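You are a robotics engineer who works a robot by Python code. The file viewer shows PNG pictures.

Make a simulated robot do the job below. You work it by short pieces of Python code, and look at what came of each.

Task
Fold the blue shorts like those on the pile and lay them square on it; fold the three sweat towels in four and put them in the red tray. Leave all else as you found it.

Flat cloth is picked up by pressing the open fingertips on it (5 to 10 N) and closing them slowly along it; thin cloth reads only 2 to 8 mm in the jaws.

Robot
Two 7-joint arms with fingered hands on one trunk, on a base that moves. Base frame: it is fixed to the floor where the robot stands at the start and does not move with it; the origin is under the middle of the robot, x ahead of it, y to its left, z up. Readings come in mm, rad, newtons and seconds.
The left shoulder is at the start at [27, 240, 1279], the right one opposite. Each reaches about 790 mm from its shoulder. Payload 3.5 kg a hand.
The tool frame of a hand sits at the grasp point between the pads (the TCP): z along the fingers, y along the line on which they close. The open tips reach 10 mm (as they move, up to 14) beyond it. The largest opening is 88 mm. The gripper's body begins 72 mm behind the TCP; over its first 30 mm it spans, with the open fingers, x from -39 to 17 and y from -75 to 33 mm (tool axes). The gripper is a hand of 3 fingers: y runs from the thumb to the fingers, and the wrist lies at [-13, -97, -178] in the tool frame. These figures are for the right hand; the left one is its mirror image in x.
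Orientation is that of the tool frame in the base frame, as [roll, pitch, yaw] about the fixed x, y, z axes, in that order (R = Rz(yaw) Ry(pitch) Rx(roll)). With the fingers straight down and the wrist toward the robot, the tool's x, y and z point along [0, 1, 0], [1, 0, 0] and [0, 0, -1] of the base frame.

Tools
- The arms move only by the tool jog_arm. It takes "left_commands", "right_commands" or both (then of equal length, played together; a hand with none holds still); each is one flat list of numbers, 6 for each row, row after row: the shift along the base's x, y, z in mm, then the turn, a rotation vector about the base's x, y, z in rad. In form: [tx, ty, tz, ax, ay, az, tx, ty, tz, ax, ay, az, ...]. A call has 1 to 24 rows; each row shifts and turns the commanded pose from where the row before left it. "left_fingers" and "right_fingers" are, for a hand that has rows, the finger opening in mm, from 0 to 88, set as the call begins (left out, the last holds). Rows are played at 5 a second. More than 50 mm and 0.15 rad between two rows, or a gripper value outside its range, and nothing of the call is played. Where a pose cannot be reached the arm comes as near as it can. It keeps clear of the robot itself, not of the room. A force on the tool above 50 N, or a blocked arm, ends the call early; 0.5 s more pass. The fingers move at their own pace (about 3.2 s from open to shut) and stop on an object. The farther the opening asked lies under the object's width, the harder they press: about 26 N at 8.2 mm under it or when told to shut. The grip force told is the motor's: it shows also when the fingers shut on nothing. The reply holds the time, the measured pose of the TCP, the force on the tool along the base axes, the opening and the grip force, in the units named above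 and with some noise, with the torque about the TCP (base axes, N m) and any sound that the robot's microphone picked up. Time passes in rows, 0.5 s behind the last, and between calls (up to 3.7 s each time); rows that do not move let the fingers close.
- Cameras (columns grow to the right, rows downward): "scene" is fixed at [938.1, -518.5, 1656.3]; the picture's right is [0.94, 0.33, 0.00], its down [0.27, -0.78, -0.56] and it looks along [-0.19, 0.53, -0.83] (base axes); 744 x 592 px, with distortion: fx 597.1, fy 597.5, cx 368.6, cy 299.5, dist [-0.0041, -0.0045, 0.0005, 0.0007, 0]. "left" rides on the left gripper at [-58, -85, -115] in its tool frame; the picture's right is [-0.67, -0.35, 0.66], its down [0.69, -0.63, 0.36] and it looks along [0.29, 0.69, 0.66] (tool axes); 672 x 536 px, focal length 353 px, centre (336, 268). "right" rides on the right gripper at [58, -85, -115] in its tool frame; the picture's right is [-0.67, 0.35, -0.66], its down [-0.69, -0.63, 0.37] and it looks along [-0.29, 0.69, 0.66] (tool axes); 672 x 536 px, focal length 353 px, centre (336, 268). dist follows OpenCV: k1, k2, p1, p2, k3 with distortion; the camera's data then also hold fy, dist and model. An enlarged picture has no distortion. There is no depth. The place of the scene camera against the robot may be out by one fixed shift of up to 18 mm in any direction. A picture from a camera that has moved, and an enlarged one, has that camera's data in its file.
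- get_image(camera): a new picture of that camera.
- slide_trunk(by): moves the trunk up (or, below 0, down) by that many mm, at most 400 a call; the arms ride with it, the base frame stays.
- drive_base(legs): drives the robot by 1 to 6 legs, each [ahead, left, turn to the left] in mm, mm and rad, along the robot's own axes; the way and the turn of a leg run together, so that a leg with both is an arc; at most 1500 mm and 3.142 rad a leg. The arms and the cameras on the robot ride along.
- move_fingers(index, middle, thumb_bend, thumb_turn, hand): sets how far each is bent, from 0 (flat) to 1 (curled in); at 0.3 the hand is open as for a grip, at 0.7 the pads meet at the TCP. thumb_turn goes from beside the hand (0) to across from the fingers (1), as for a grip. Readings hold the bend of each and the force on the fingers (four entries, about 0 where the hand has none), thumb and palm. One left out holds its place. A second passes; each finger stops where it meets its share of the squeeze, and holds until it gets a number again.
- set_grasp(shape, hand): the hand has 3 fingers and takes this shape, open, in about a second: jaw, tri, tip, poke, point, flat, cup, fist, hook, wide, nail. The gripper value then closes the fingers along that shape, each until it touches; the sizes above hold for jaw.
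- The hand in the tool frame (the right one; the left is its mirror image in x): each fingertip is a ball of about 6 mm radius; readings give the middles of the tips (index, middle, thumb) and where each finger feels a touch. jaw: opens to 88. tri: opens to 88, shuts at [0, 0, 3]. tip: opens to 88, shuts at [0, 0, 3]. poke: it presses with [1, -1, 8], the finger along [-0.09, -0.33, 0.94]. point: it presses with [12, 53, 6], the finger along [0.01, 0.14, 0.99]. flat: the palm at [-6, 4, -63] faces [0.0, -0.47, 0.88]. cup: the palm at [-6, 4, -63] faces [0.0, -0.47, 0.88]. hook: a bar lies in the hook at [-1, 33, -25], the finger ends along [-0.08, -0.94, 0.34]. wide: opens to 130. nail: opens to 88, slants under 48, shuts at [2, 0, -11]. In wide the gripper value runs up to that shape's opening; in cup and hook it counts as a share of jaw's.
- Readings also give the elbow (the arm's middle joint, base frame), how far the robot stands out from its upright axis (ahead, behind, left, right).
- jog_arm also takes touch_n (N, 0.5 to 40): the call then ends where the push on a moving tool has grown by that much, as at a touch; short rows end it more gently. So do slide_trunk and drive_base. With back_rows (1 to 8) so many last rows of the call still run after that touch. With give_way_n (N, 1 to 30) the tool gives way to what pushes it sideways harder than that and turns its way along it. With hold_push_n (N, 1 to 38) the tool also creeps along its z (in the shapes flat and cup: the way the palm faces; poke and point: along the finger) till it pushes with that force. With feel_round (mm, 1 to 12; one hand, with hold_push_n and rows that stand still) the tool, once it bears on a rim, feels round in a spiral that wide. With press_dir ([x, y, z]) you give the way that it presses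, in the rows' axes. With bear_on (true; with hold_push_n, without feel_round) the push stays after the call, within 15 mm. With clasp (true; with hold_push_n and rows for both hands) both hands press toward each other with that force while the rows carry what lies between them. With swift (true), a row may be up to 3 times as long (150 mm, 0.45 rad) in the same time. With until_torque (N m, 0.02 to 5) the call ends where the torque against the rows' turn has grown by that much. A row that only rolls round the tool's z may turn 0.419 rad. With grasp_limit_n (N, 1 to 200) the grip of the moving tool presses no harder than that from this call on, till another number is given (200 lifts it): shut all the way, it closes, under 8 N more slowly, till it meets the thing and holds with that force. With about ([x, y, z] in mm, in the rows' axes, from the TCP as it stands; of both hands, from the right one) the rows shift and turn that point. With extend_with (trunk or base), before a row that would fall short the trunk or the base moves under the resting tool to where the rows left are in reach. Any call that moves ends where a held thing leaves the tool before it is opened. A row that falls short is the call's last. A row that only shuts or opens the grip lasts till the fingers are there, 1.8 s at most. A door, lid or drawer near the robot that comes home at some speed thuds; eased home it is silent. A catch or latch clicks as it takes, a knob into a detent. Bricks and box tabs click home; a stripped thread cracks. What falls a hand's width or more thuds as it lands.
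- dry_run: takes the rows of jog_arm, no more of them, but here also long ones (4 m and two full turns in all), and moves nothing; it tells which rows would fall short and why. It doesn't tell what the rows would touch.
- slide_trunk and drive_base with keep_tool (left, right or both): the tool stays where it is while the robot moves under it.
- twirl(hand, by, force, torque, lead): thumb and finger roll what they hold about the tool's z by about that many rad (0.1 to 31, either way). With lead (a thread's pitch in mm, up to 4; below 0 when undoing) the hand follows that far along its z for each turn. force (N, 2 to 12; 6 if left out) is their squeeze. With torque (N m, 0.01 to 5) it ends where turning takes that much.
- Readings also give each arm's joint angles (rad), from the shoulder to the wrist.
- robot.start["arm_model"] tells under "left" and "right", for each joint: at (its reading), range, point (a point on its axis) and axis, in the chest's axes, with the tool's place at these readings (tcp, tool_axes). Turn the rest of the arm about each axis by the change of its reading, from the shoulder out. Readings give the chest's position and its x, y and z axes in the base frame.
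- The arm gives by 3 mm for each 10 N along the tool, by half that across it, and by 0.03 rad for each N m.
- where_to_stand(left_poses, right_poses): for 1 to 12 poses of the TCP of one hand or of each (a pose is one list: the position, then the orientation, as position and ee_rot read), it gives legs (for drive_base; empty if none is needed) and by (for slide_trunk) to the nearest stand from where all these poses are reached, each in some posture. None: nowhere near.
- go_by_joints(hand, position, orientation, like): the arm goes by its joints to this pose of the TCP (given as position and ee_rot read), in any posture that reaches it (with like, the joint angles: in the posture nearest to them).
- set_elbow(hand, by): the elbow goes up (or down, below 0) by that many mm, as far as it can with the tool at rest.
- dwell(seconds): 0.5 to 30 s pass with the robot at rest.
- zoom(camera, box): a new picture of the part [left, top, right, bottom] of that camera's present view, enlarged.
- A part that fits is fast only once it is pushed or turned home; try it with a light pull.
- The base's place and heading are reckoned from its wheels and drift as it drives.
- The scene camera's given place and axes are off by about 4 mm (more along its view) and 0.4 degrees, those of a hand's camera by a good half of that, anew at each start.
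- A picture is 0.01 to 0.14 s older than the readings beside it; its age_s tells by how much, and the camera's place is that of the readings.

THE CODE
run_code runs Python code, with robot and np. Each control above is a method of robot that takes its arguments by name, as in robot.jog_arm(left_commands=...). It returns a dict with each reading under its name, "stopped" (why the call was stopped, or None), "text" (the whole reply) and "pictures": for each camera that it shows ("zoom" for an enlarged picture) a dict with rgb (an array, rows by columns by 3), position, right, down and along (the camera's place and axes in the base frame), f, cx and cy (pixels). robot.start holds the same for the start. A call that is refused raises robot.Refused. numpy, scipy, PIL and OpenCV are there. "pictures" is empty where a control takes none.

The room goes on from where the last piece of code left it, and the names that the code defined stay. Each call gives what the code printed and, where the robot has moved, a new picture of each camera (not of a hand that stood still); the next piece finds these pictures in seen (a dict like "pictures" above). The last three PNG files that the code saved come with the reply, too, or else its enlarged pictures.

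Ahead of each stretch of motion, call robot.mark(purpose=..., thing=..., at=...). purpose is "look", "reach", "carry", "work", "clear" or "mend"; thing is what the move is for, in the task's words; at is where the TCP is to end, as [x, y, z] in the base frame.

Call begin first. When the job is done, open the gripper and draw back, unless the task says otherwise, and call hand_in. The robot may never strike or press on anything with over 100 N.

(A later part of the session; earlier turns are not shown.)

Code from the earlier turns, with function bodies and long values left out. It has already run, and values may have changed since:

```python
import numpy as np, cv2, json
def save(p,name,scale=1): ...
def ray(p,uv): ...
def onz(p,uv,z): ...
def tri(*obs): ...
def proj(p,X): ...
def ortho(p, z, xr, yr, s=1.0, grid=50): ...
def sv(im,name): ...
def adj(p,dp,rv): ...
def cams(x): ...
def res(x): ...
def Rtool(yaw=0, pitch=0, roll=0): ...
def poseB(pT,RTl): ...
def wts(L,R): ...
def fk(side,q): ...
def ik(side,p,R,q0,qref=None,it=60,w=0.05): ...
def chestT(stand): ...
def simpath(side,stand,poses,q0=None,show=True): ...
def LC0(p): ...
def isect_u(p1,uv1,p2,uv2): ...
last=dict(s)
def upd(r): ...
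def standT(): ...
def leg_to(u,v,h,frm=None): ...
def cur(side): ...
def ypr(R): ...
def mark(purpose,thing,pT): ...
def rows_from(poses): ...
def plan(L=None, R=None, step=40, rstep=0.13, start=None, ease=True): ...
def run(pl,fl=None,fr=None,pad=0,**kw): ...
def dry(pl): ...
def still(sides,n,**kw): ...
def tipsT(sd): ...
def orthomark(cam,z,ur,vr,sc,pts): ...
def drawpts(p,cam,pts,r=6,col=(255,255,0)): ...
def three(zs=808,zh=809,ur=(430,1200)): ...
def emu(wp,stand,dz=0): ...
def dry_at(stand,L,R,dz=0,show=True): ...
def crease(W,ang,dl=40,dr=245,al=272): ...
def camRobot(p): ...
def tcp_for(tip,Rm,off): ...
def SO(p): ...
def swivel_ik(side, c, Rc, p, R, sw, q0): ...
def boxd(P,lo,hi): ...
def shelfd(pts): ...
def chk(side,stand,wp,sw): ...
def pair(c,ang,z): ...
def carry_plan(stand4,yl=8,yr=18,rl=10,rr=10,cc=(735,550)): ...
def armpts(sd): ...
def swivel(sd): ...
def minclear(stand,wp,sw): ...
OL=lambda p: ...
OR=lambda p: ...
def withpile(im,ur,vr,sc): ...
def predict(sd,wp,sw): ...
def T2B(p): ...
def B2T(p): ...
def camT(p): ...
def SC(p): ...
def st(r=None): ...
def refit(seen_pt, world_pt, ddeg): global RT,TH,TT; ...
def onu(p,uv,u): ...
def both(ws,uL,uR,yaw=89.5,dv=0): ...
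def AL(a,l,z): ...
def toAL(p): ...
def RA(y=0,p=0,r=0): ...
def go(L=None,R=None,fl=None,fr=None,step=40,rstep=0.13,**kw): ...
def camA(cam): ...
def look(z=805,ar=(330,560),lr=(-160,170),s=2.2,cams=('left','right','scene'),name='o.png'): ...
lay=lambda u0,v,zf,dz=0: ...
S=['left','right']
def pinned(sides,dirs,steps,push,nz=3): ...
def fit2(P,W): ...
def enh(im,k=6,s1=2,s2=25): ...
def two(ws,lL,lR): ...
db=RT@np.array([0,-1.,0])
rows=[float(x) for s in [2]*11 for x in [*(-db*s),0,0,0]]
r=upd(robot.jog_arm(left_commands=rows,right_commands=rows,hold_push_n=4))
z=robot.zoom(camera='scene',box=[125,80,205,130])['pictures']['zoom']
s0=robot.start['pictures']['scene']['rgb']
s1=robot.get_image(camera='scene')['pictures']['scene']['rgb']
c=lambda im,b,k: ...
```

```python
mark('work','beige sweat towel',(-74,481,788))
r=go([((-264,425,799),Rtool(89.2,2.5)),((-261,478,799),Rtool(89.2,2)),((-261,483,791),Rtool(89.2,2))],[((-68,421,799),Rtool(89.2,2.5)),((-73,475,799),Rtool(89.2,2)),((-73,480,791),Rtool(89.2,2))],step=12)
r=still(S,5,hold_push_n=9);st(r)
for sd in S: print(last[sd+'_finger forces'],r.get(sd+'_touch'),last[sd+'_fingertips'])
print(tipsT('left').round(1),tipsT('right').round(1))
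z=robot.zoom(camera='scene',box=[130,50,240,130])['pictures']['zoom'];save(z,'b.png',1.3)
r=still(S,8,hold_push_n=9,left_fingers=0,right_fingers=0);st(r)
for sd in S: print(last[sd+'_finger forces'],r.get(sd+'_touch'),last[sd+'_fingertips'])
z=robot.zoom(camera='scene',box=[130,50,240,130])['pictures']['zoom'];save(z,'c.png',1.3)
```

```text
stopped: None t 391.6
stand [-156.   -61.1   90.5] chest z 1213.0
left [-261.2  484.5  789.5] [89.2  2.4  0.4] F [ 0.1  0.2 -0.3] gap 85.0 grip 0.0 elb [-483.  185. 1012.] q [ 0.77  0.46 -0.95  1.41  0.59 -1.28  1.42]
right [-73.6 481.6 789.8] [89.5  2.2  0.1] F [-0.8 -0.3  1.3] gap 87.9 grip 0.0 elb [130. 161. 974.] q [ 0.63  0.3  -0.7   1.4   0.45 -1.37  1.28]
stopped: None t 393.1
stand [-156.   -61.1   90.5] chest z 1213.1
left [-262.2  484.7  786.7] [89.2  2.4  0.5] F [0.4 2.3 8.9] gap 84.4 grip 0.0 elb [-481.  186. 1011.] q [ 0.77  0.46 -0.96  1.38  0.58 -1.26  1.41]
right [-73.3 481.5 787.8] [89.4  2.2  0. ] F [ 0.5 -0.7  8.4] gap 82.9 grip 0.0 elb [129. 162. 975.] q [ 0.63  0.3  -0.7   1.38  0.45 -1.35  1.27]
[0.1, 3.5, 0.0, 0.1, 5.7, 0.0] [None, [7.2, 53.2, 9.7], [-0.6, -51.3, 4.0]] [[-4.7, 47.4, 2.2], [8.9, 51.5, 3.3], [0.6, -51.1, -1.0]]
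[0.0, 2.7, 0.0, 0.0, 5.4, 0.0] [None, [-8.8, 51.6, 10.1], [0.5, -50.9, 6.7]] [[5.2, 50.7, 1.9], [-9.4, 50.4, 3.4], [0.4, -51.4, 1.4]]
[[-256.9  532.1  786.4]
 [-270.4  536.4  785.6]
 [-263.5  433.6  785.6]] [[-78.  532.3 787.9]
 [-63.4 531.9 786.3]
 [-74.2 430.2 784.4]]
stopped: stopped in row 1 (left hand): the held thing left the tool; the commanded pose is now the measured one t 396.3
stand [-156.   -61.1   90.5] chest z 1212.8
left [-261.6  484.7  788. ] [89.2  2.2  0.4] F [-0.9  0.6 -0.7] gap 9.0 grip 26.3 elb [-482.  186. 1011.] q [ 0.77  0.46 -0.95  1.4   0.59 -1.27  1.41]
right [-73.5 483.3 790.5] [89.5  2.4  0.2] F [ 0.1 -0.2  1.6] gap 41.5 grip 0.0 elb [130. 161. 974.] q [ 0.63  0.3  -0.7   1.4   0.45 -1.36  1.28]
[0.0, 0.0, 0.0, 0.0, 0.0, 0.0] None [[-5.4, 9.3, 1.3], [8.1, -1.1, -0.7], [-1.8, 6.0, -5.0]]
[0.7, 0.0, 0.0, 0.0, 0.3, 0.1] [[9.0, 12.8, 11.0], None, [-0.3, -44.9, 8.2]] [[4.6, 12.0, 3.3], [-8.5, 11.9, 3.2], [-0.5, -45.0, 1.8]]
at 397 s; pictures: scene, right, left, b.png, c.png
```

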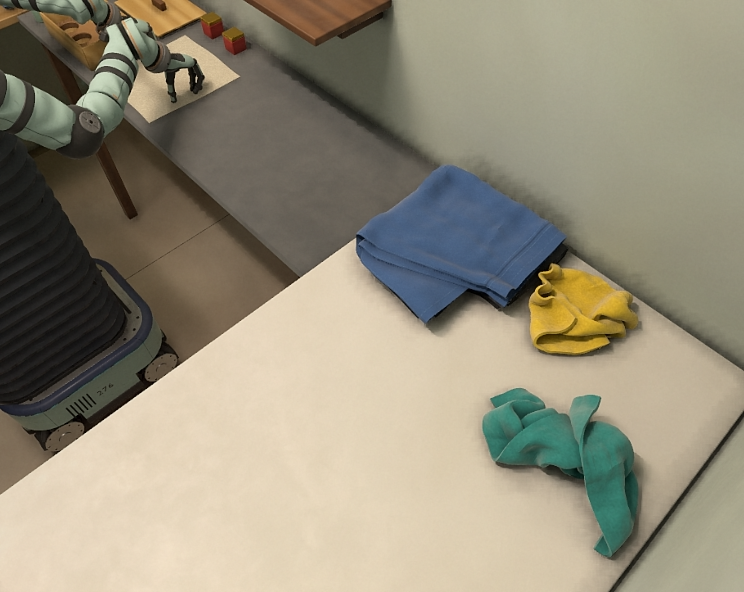

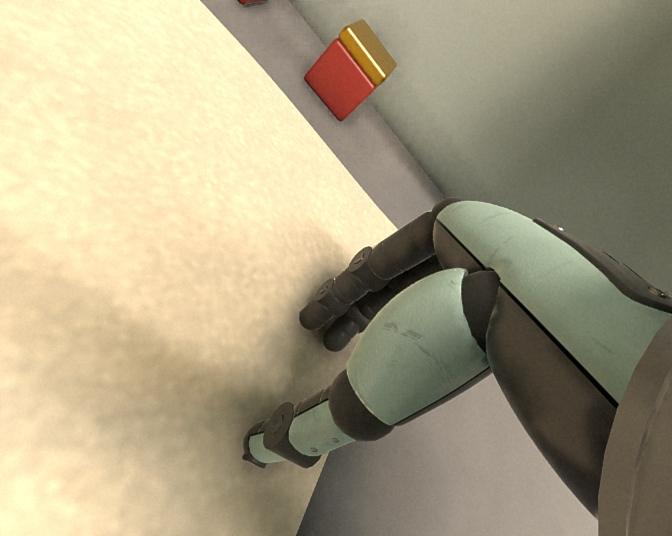

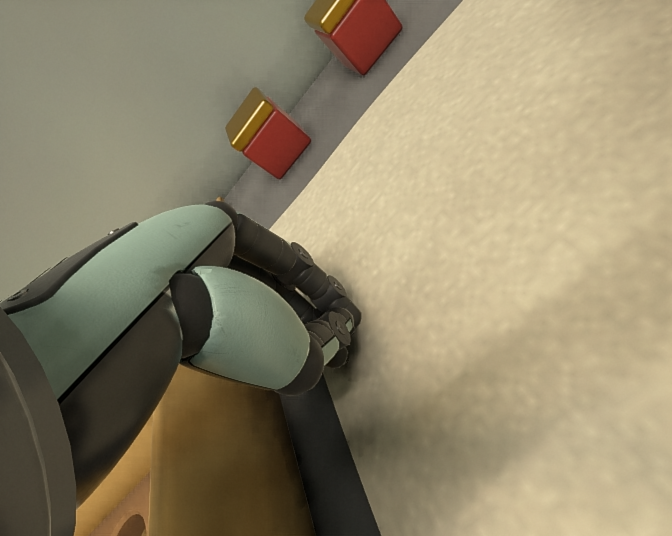

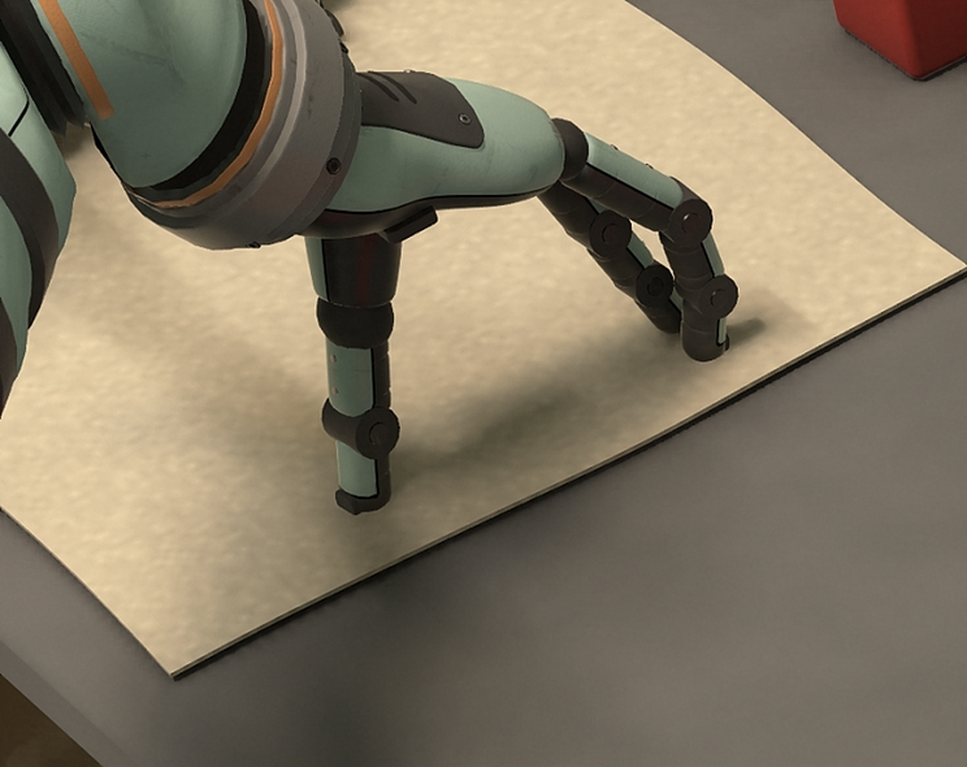

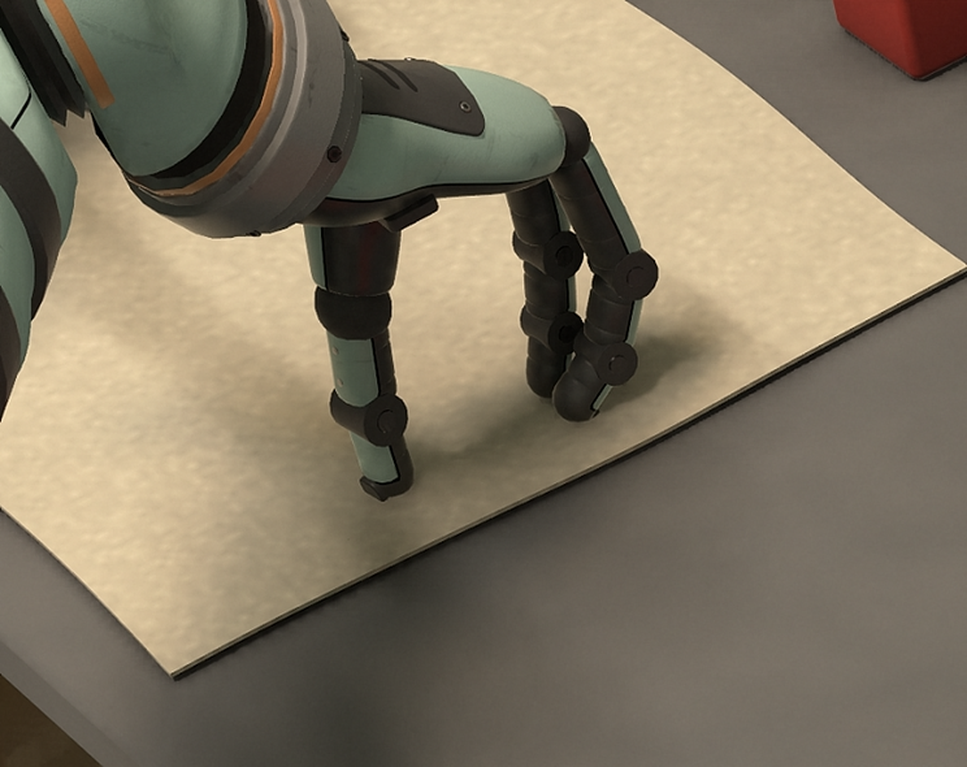

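```python
mark('mend','beige sweat towel',(-166,482,788))
L_=[((-261,482,830),Rtool(89.2,2)),((-268,440,925),Rtool(89.2,2)),((-340,400,950),Rtool(89.2,2)),((-375,385,955),Rtool(89.2,2))]
R_=[((-74,482,830),Rtool(89.2,2)),((-78,455,925),Rtool(89.2,2)),((-135,462,925),Rtool(89.2,2)),((-166,478,870),Rtool(89.2,2))]
r=go(L_,R_,fl=60,fr=88,step=40)
r=go(None,[((-166,482,792),Rtool(89.2,1.8))],step=22)
r=still(['right'],5,hold_push_n=8);st(r)
print(last['right_finger forces'],r.get('right_touch'))
z=robot.zoom(camera='scene',box=[110,30,240,125])['pictures']['zoom'];save(z,'b.png',1.3)
rows=[float(x) for s in [2]*8 for x in [*(db*s),0,0,0]]
r=upd(robot.jog_arm(right_commands=rows,hold_push_n=8));st(r)
print(last['right_finger forces'],r.get('right_touch'),tipsT('right').round(1))
z=robot.zoom(camera='scene',box=[110,30,240,125])['pictures']['zoom'];save(z,'c.png',1.3)
```

```text
stopped: None t 399.2
stand [-156.   -61.1   90.5] chest z 1212.8
left [-375.5  384.9  954.8] [89.2  2.   0. ] F [ 0.8 -0.2 -0.9] gap 58.6 grip 0.0 elb [-617.  119. 1063.] q [ 0.57  0.94 -0.57  2.22  1.11 -1.79  1.54]
right [-166.4  477.4  869.6] [89.   1.9 -0.2] F [-0.1 -0.8  0.7] gap 81.5 grip 0.2 elb [  82.  211. 1014.] q [ 0.87  0.2  -0.83  1.42  0.65 -1.7   1.57]
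stopped: None t 401.7
stand [-156.   -61.1   90.5] chest z 1212.8
left [-375.3  384.9  954.8] [89.2  2.   0. ] F [ 0.9 -0.3 -1. ] gap 58.6 grip 0.2 elb [-617.  119. 1063.] q [ 0.57  0.94 -0.57  2.22  1.11 -1.79  1.54]
right [-166.3  482.3  791.3] [89.4  2.2  0. ] F [-0.7  0.7  0.5] gap 81.5 grip 0.0 elb [  72.  202. 1004.] q [ 0.84  0.16 -0.93  1.19  0.48 -1.38  1.52]
stopped: None t 403.2
stand [-156.   -61.1   90.5] chest z 1212.9
left [-375.3  384.3  955. ] [89.2  2.1 -0. ] F [ 0.8 -0.1 -1. ] gap 58.6 grip 0.1 elb [-617.  119. 1063.] q [ 0.57  0.94 -0.57  2.22  1.11 -1.79  1.54]
right [-166.1  483.2  788. ] [89.4  2.2  0. ] F [-0.9 -0.5  9.4] gap 85.0 grip 0.0 elb [  70.  202. 1005.] q [ 0.84  0.16 -0.93  1.16  0.48 -1.36  1.52]
[0.0, 3.4, 0.0, 0.0, 5.0, 0.0] [None, [-8.2, 52.0, 9.8], [-0.2, -51.0, 5.9]]
stopped: None t 405.3
stand [-156.   -61.1   90.5] chest z 1212.8
left [-374.8  384.9  954.6] [89.2  2.1 -0. ] F [ 0.4 -0.8 -0.3] gap 58.6 grip 0.1 elb [-617.  119. 1062.] q [ 0.57  0.94 -0.58  2.22  1.1  -1.79  1.54]
right [-166.4  466.8  787.5] [89.4  2.1  0. ] F [-0.3  0.5  4.2] gap 87.0 grip 0.1 elb [ 77. 193. 995.] q [ 0.8   0.17 -0.93  1.25  0.47 -1.42  1.55]
[0.0, 3.1, 0.0, 0.0, 0.6, 0.0] [None, [-8.9, 54.3, 8.8], [1.1, -56.4, 5.0]] [[-171.3  515.1  787. ]
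 [-155.8  518.5  786.9]
 [-168.   409.3  786.5]]
at 405 s; pictures: scene, right, left, b.png, c.png
```

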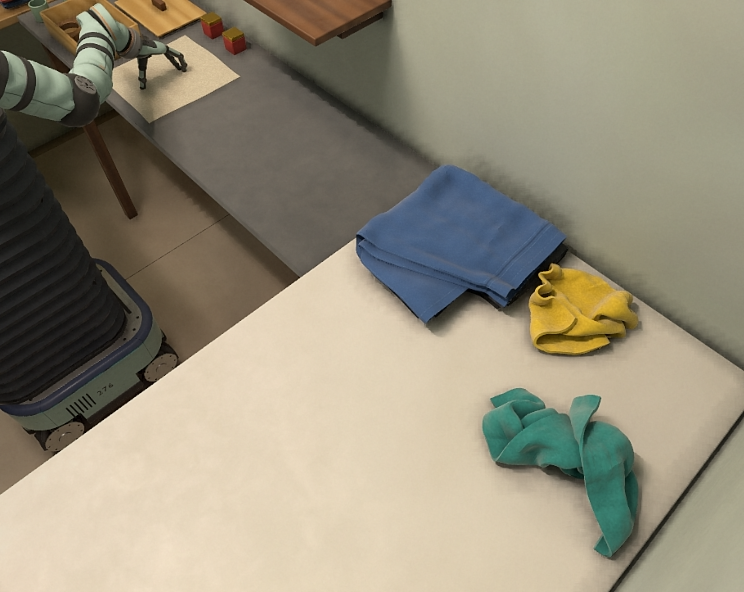

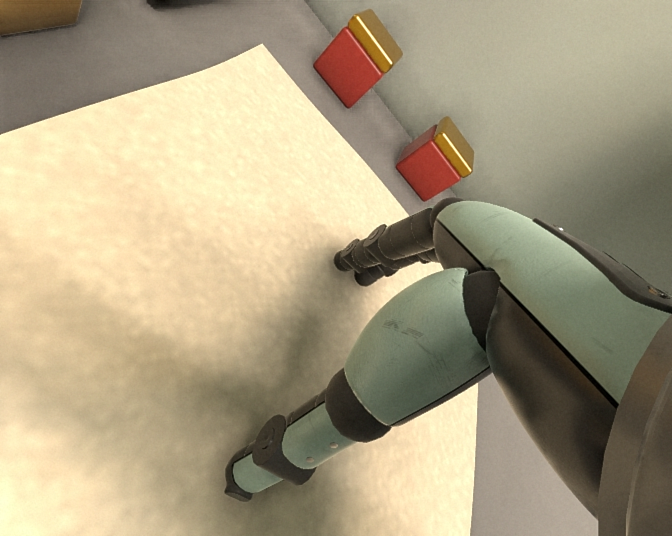

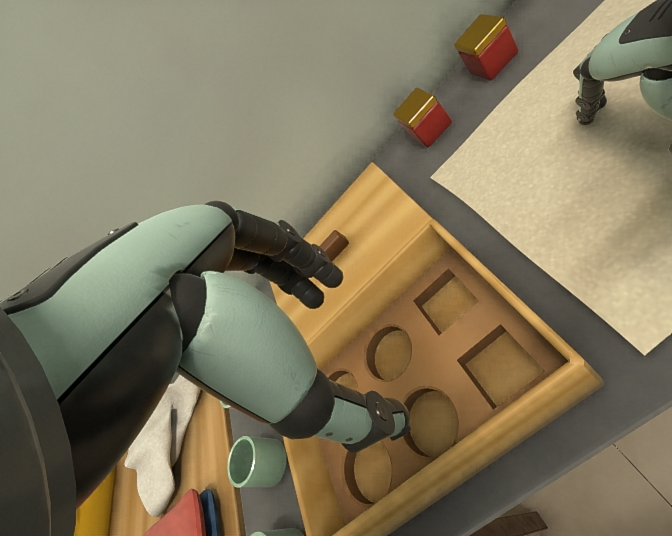

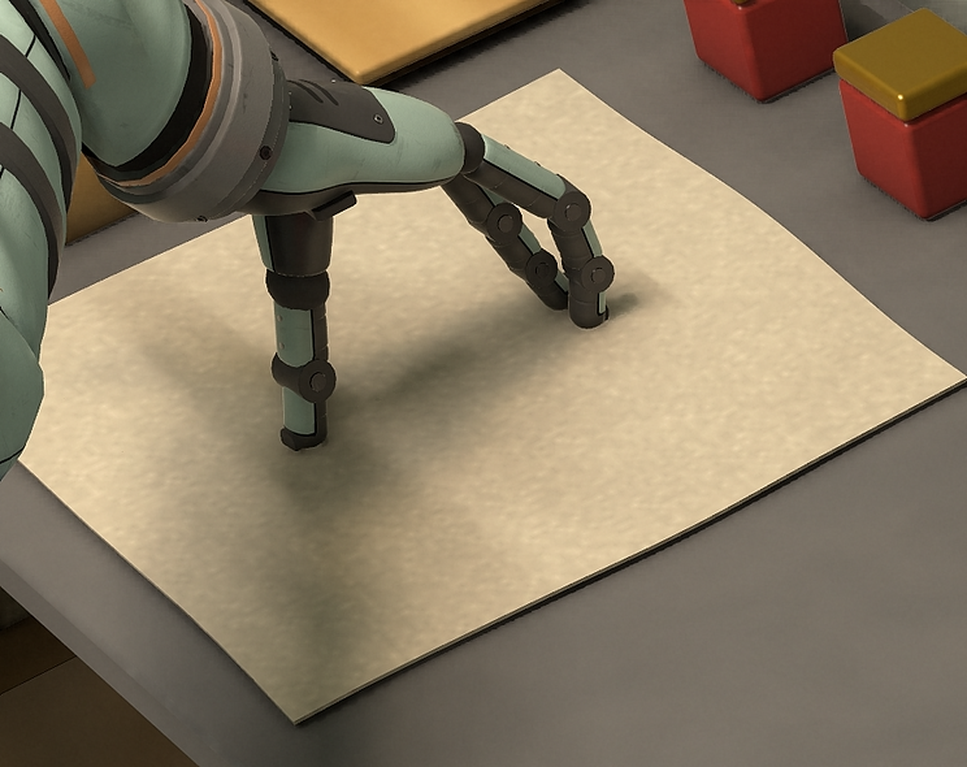

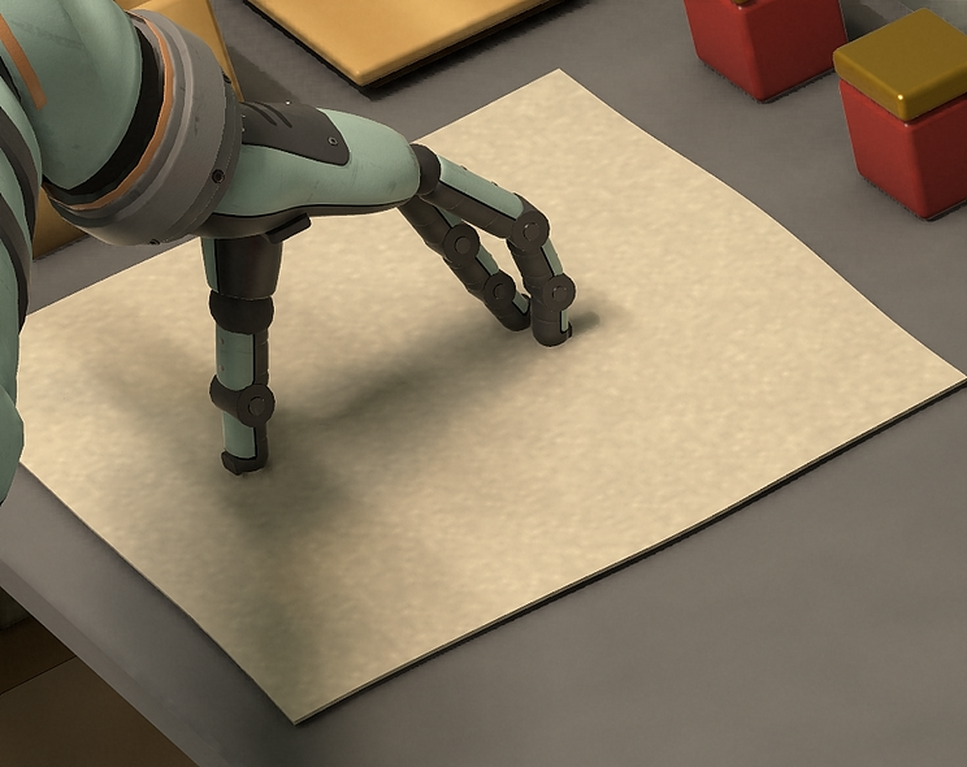

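```python
z=robot.zoom(camera='scene',box=[515,250,655,365])['pictures']['zoom'];save(z,'a.png',1.4)
z=robot.zoom(camera='scene',box=[460,380,690,565])['pictures']['zoom'];save(z,'b.png',1.4)
z=robot.zoom(camera='left',box=[60,360,300,535])['pictures']['zoom'];save(z,'c.png',1.3)
```

```text
at 405 s; pictures: a.png, b.png, c.png
```

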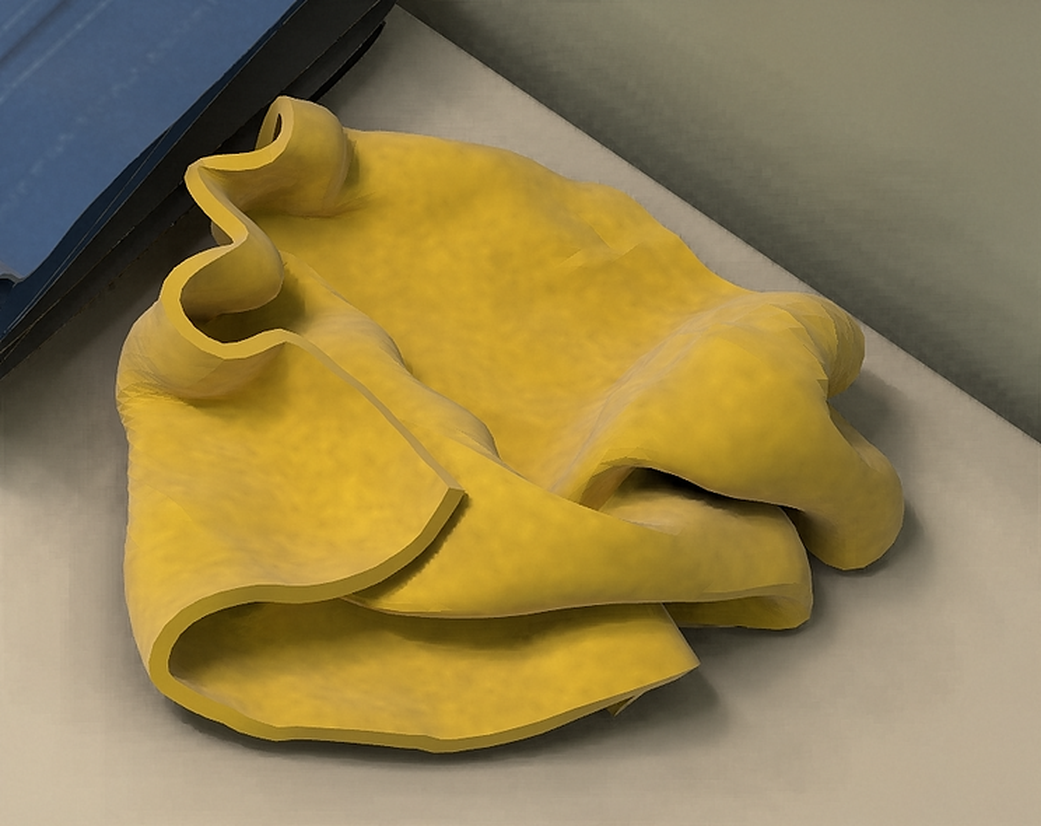

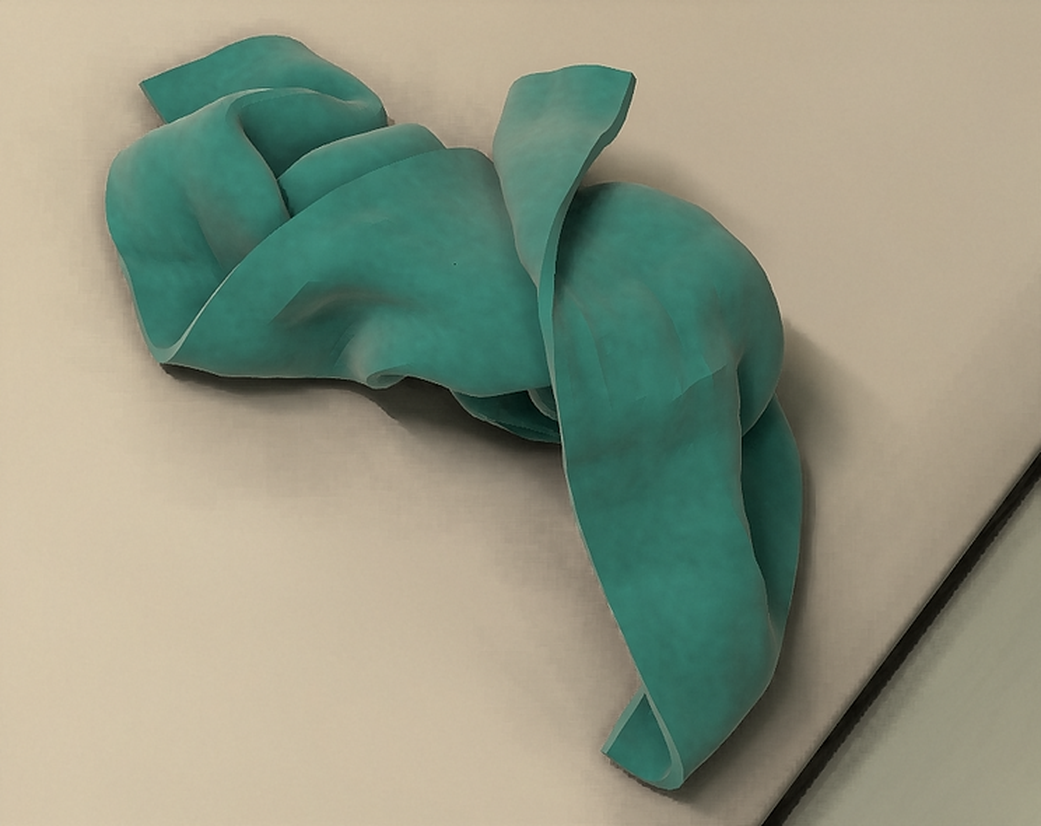

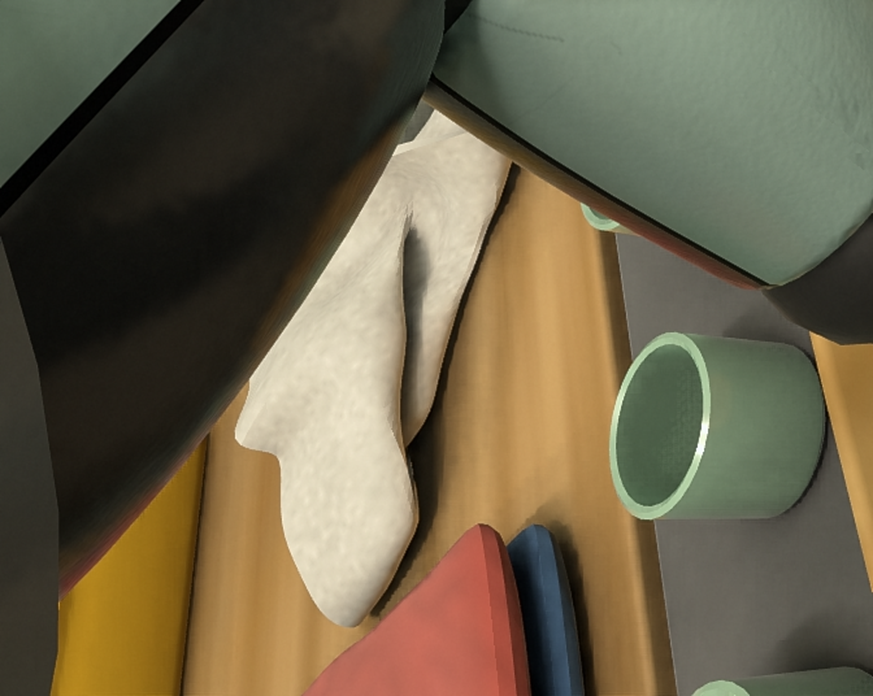

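```python
sv(cv2.resize(np.hstack([robot.start['pictures']['left']['rgb'],robot.start['pictures']['right']['rgb']]),None,fx=1.2,fy=1.2),'a.png')
z=robot.zoom(camera='scene',box=[0,0,120,80])['pictures']['zoom'];save(z,'b.png',1.3)
z=robot.zoom(camera='left',box=[40,150,420,535])['pictures']['zoom'];save(z,'c.png',1.5)
print([k for k in robot.start.keys()])
print(robot.start['text'][:1500])
```

```text
['stopped', 'text', 't', 'left_position', 'left_ee_rot', 'left_ft_force', 'left_ft_torque', 'left_finger_gap', 'left_grip_force', 'left_shape', 'left_bend', 'left_finger forces', 'left_fingertips', 'left_joint angles', 'left_elbow', 'right_position', 'right_ee_rot', 'right_ft_force', 'right_ft_torque', 'right_finger_gap', 'right_grip_force', 'right_shape', 'right_bend', 'right_finger forces', 'right_fingertips', 'right_joint angles', 'right_elbow', 'trunk travel left (down, up)', 'robot x, y, heading', 'stands out', 'chest position', 'chest axes', 'pictures', 'arm_model']
t: 0.0
left_position: [494.4, 264.7, 1029.0]
left_ee_rot: [-3.142, 0.002, 1.571]
left_ft_force: [0.0, 0.0, 0.0]
left_ft_torque: [0.0, 0.0, 0.0]
left_finger_gap: 87.6
left_grip_force: 0.1
left_shape: jaw
left_bend: [0.3, 0.3, 0.3, 0.97]
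left_finger forces: [0.0, 0.0, 0.0, 0.1, 0.0, 0.0]
left_fingertips: [[-5.5, 48.9, 1.8], [8.9, 50.1, 2.7], [0.1, -50.2, 0.6]]
left_joint angles: [0.447, 0.297, 0.059, 1.955, 0.976, -2.119, 0.895]
left_elbow: [176.0, 317.0, 1028.0]
right_position: [459.9, -112.0, 1042.7]
right_ee_rot: [-3.14, -0.002, 1.571]
right_ft_force: [0.0, 0.0, 0.0]
right_ft_torque: [0.0, 0.0, 0.0]
right_finger_gap: 87.6
right_grip_force: 0.1
right_shape: jaw
right_bend: [0.3, 0.3, 0.3, 0.97]
right_finger forces: [0.0, 0.0, 0.0, 0.0, 0.1, 0.1]
right_fingertips: [[4.7, 49.4, 2.1], [-9.0, 50.2, 2.8], [-0.4, -49.4, 1.2]]
right_joint angles: [0.466, -0.133, -0.15, 2.04, 0.628, -2.321, 1.038]
right_elbow: [168.0, -183.0, 1017.0]
trunk travel left (down, up): [-353.0, 102.0]
robot x, y, heading: [1.5, 2.4, -0.0]
stands out: [560.0, 230.0, 380.0, 310.0]
chest position: [-18.7, 0.8, 1277.8]
chest axes: [[0.9995, 0.0, -0.0311], [0.0, 1.0, -0.0006], [0.0311, 0.0006, 0.9995]]
at 405 s; pictures: a.png, b.png, c.png
```

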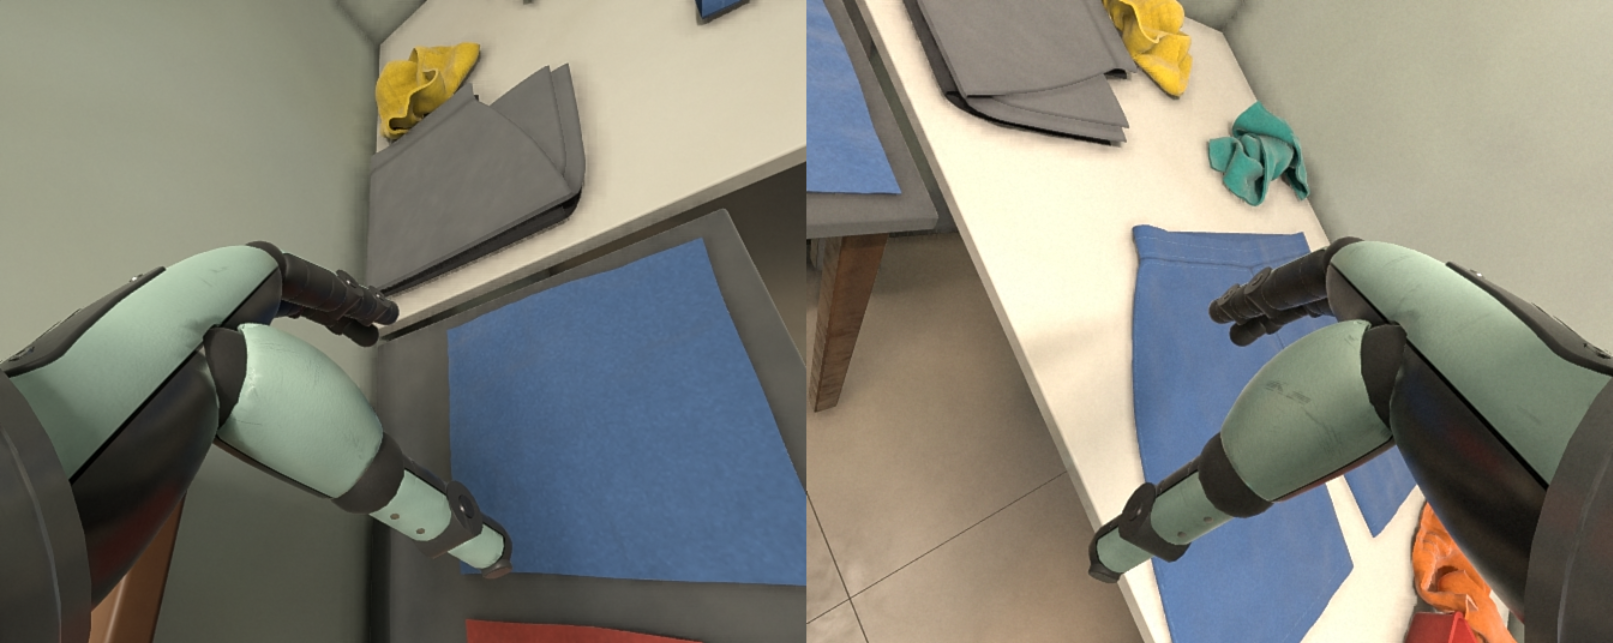

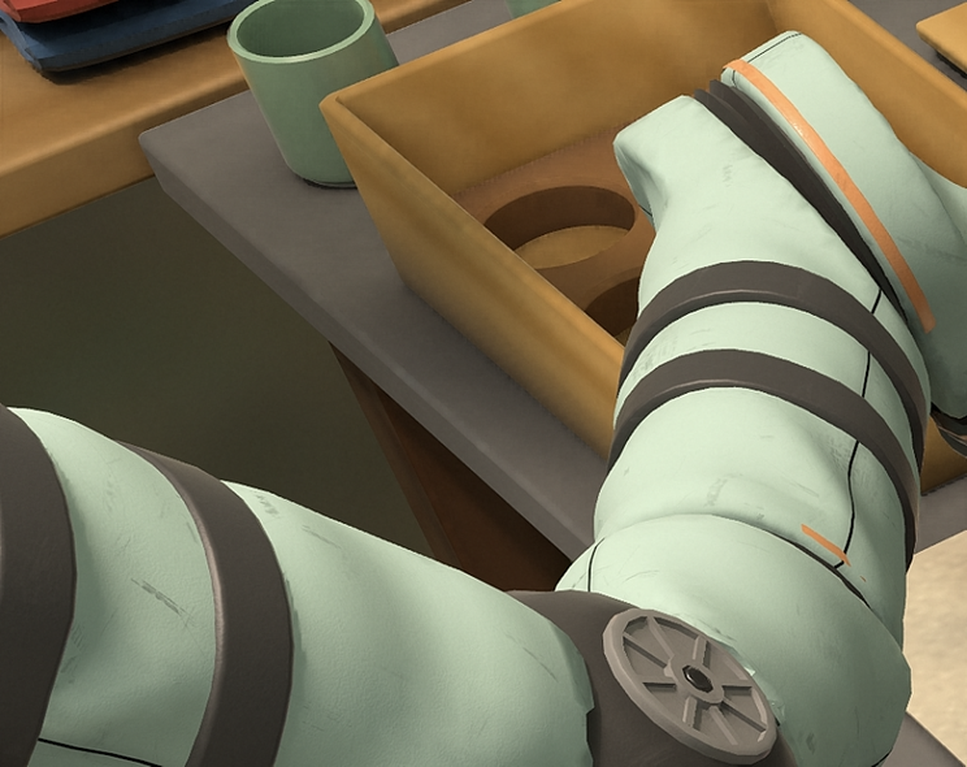

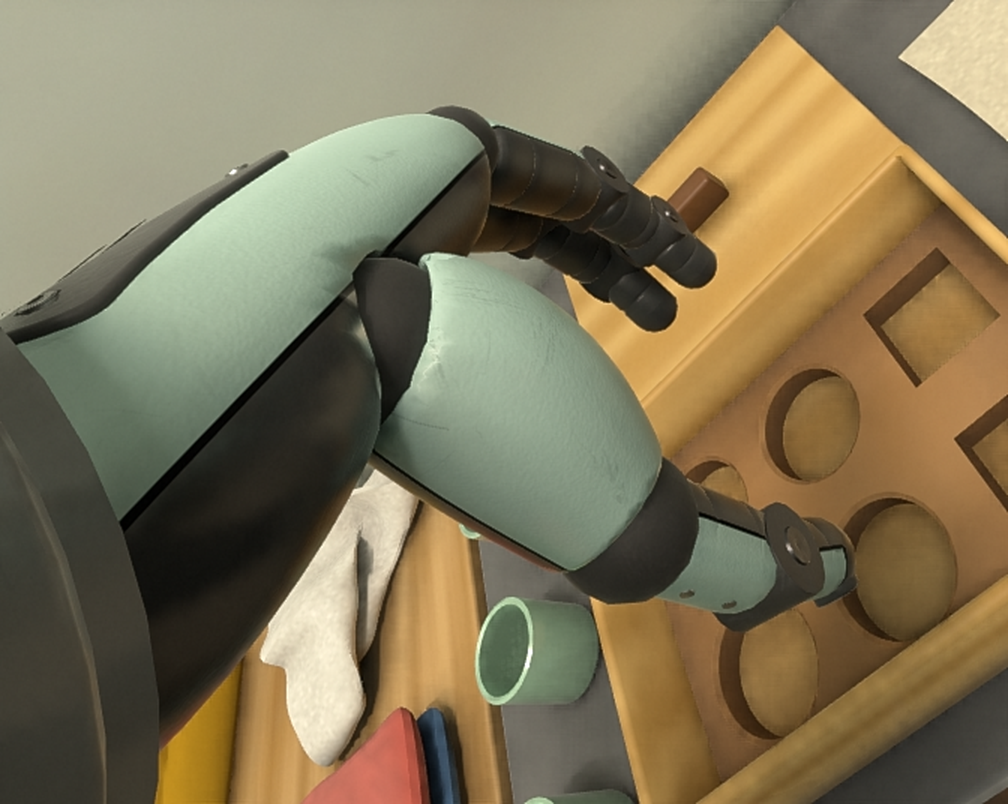

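```python
print(B2T([0,0,0]))
```

```text
[-3.27711509 12.99161746  0.        ]
at 405 s; pictures: none, as the robot has not moved
```

```python
pl_=camT(robot.get_image(camera='left')['pictures']['left']);ps=SC(robot.get_image(camera='scene')['pictures']['scene'])
for n,uv in dict(white=(152,490),white2=(180,400),red=(185,520),yellow=(95,510),cup=(245,462),edge=(235,440)).items(): print(n,onz(pl_,uv,800).round())
print(onz(ps,(5,9),800).round(),onz(ps,(17,17),781).round())
for yw in (125,140,155):
    wp=[((-395,375,975),Rtool(yw,12))]
    r=robot.dry_run(left_commands=rows_from([cur('left')]+wp));print(yw,r['text'][:150]);predict('left',wp,swivel('left')-15)
print(last["left joints allow a turn about the tool's z of"])
```

```text
white [-848.  552.  800.]
white2 [-772.  647.  800.]
red [-766.  478.  800.]
yellow [-1037.   613.   800.]
cup [-644.  482.  800.]
edge [-656.  514.  800.]
[-702.  318.  800.] [-680.  332.  781.]
125 every row is in reach
left fingertips at the last pose, as now bent (base frame): [[-167.0, 542.0, 980.0], [-182.0, 540.0, 979.0], [-165.0, 470.0, 966
left [-395  375  975] e 0 sw 49 E [-553.  129. 1004.] W [-330.  260. 1129.] shelf 297
140 every row is in reach
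left fingertips at the last pose, as now bent (base frame): [[-177.0, 541.0, 980.0], [-191.0, 535.0, 979.0], [-156.0, 473.0, 966
left [-395  375  975] e 1 sw 19 E [-435.  104.  942.] W [-303.  280. 1127.] shelf 277
155 every row is in reach
left fingertips at the last pose, as now bent (base frame): [[-186.0, 538.0, 980.0], [-197.0, 528.0, 979.0], [-147.0, 477.0, 966
left [-395  375  975] e 1 sw 6 E [-370.  106.  941.] W [-281.  307. 1127.] shelf 250
[5.236, -0.698]
at 405 s; pictures: scene
```

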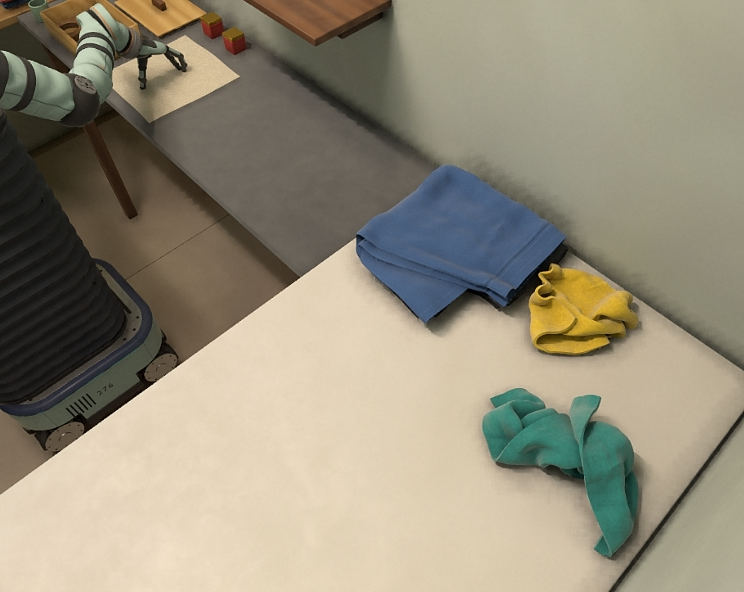

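```python
mark('look','sweat towels',(-400,380,980))
L_=[((-380,384,960),Rtool(98,4)),((-400,380,980),Rtool(148,14))]
R_=[((-166,464,825),Rtool(89.5,2)),((-62,385,935),Rtool(90,0))]
r=go(L_,R_,fr=50,step=35)
p=robot.get_image(camera='left')['pictures']['left'];save(p,'a.png',1.6)
```

```text
stopped: None t 408.0
stand [-156.   -61.1   90.5] chest z 1212.8
left [-398.5  380.   979.7] [1.477e+02 1.400e+01 1.000e-01] F [ 0.4  2.  -0.6] gap 58.6 grip 0.1 elb [-404.  110.  942.] q [ 0.46  0.09 -0.3   2.08  0.53 -2.88  2.21]
right [-61.1 384.7 933.6] [89.9 -0.   0.2] F [-1.7 -0.4 -0.8] gap 50.5 grip 0.0 elb [156. 144. 969.] q [ 0.56  0.36 -0.56  2.09  0.93 -2.22  1.6 ]
at 408 s; pictures: scene, right, left, a.png
```

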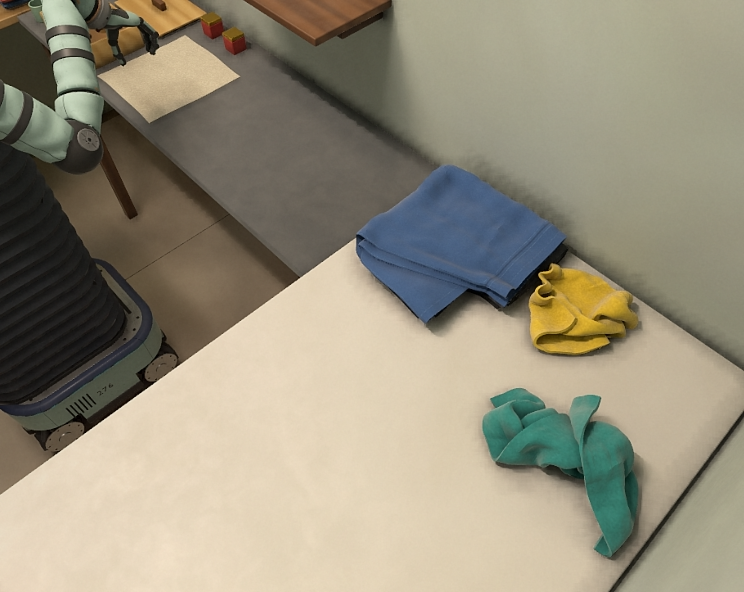

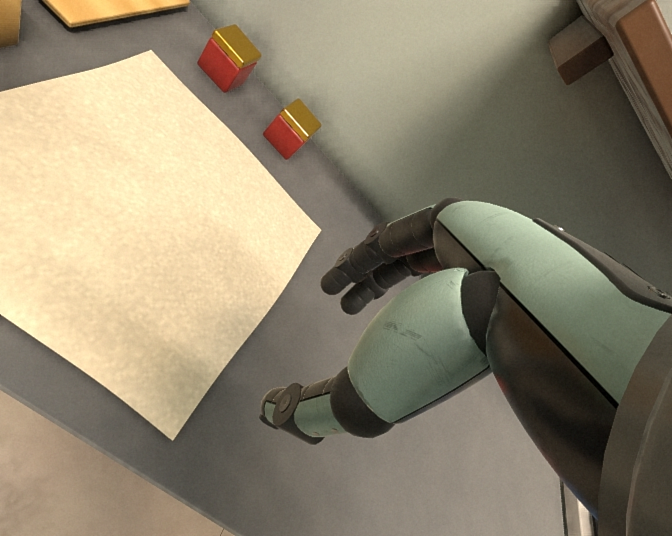

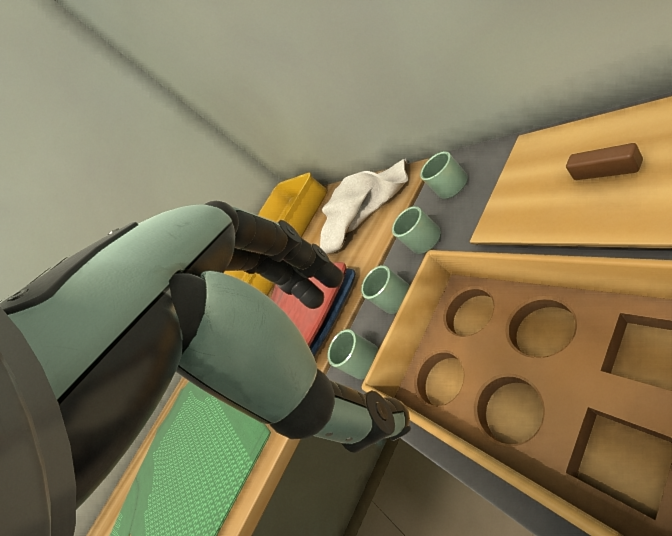

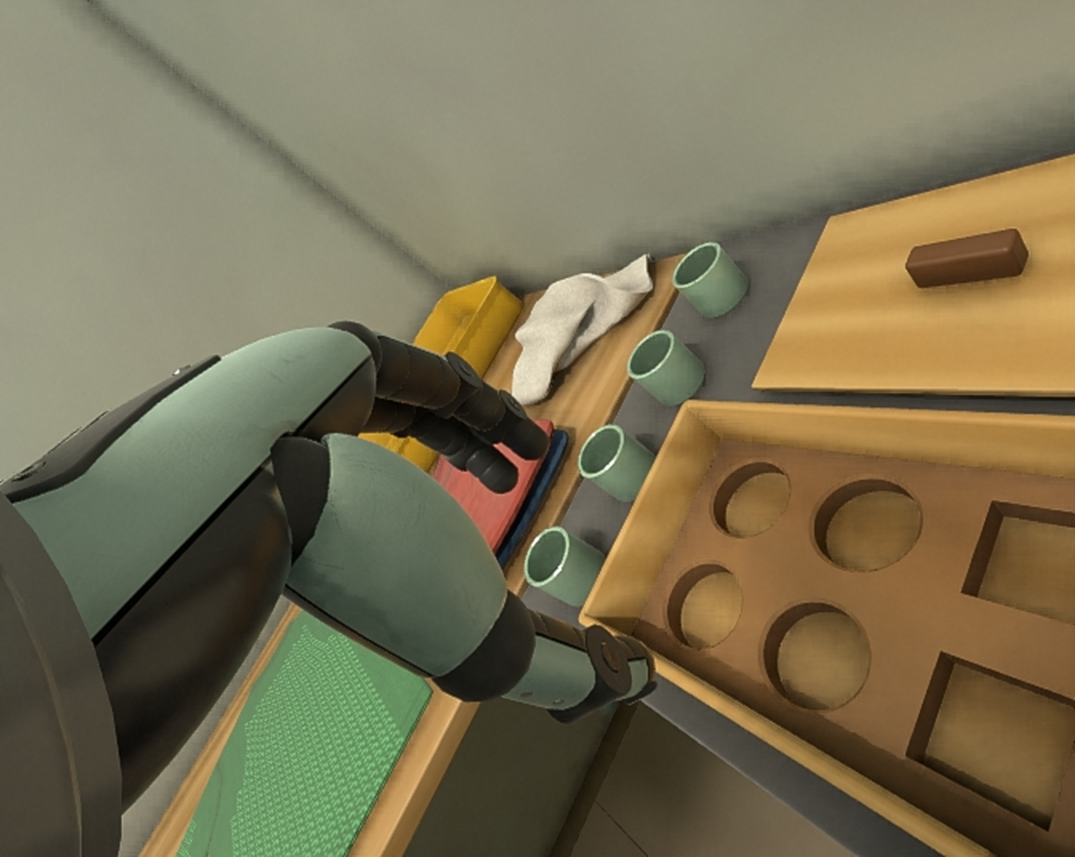

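```python
z=robot.zoom(camera='left',box=[240,140,440,300])['pictures']['zoom'];save(z,'a.png',1.6)
z=robot.zoom(camera='left',box=[250,240,390,370])['pictures']['zoom'];save(z,'b.png',1.4)
z=robot.zoom(camera='left',box=[90,370,300,535])['pictures']['zoom'];save(z,'c.png',1.4)
```

```text
at 408 s; pictures: a.png, b.png, c.png
```

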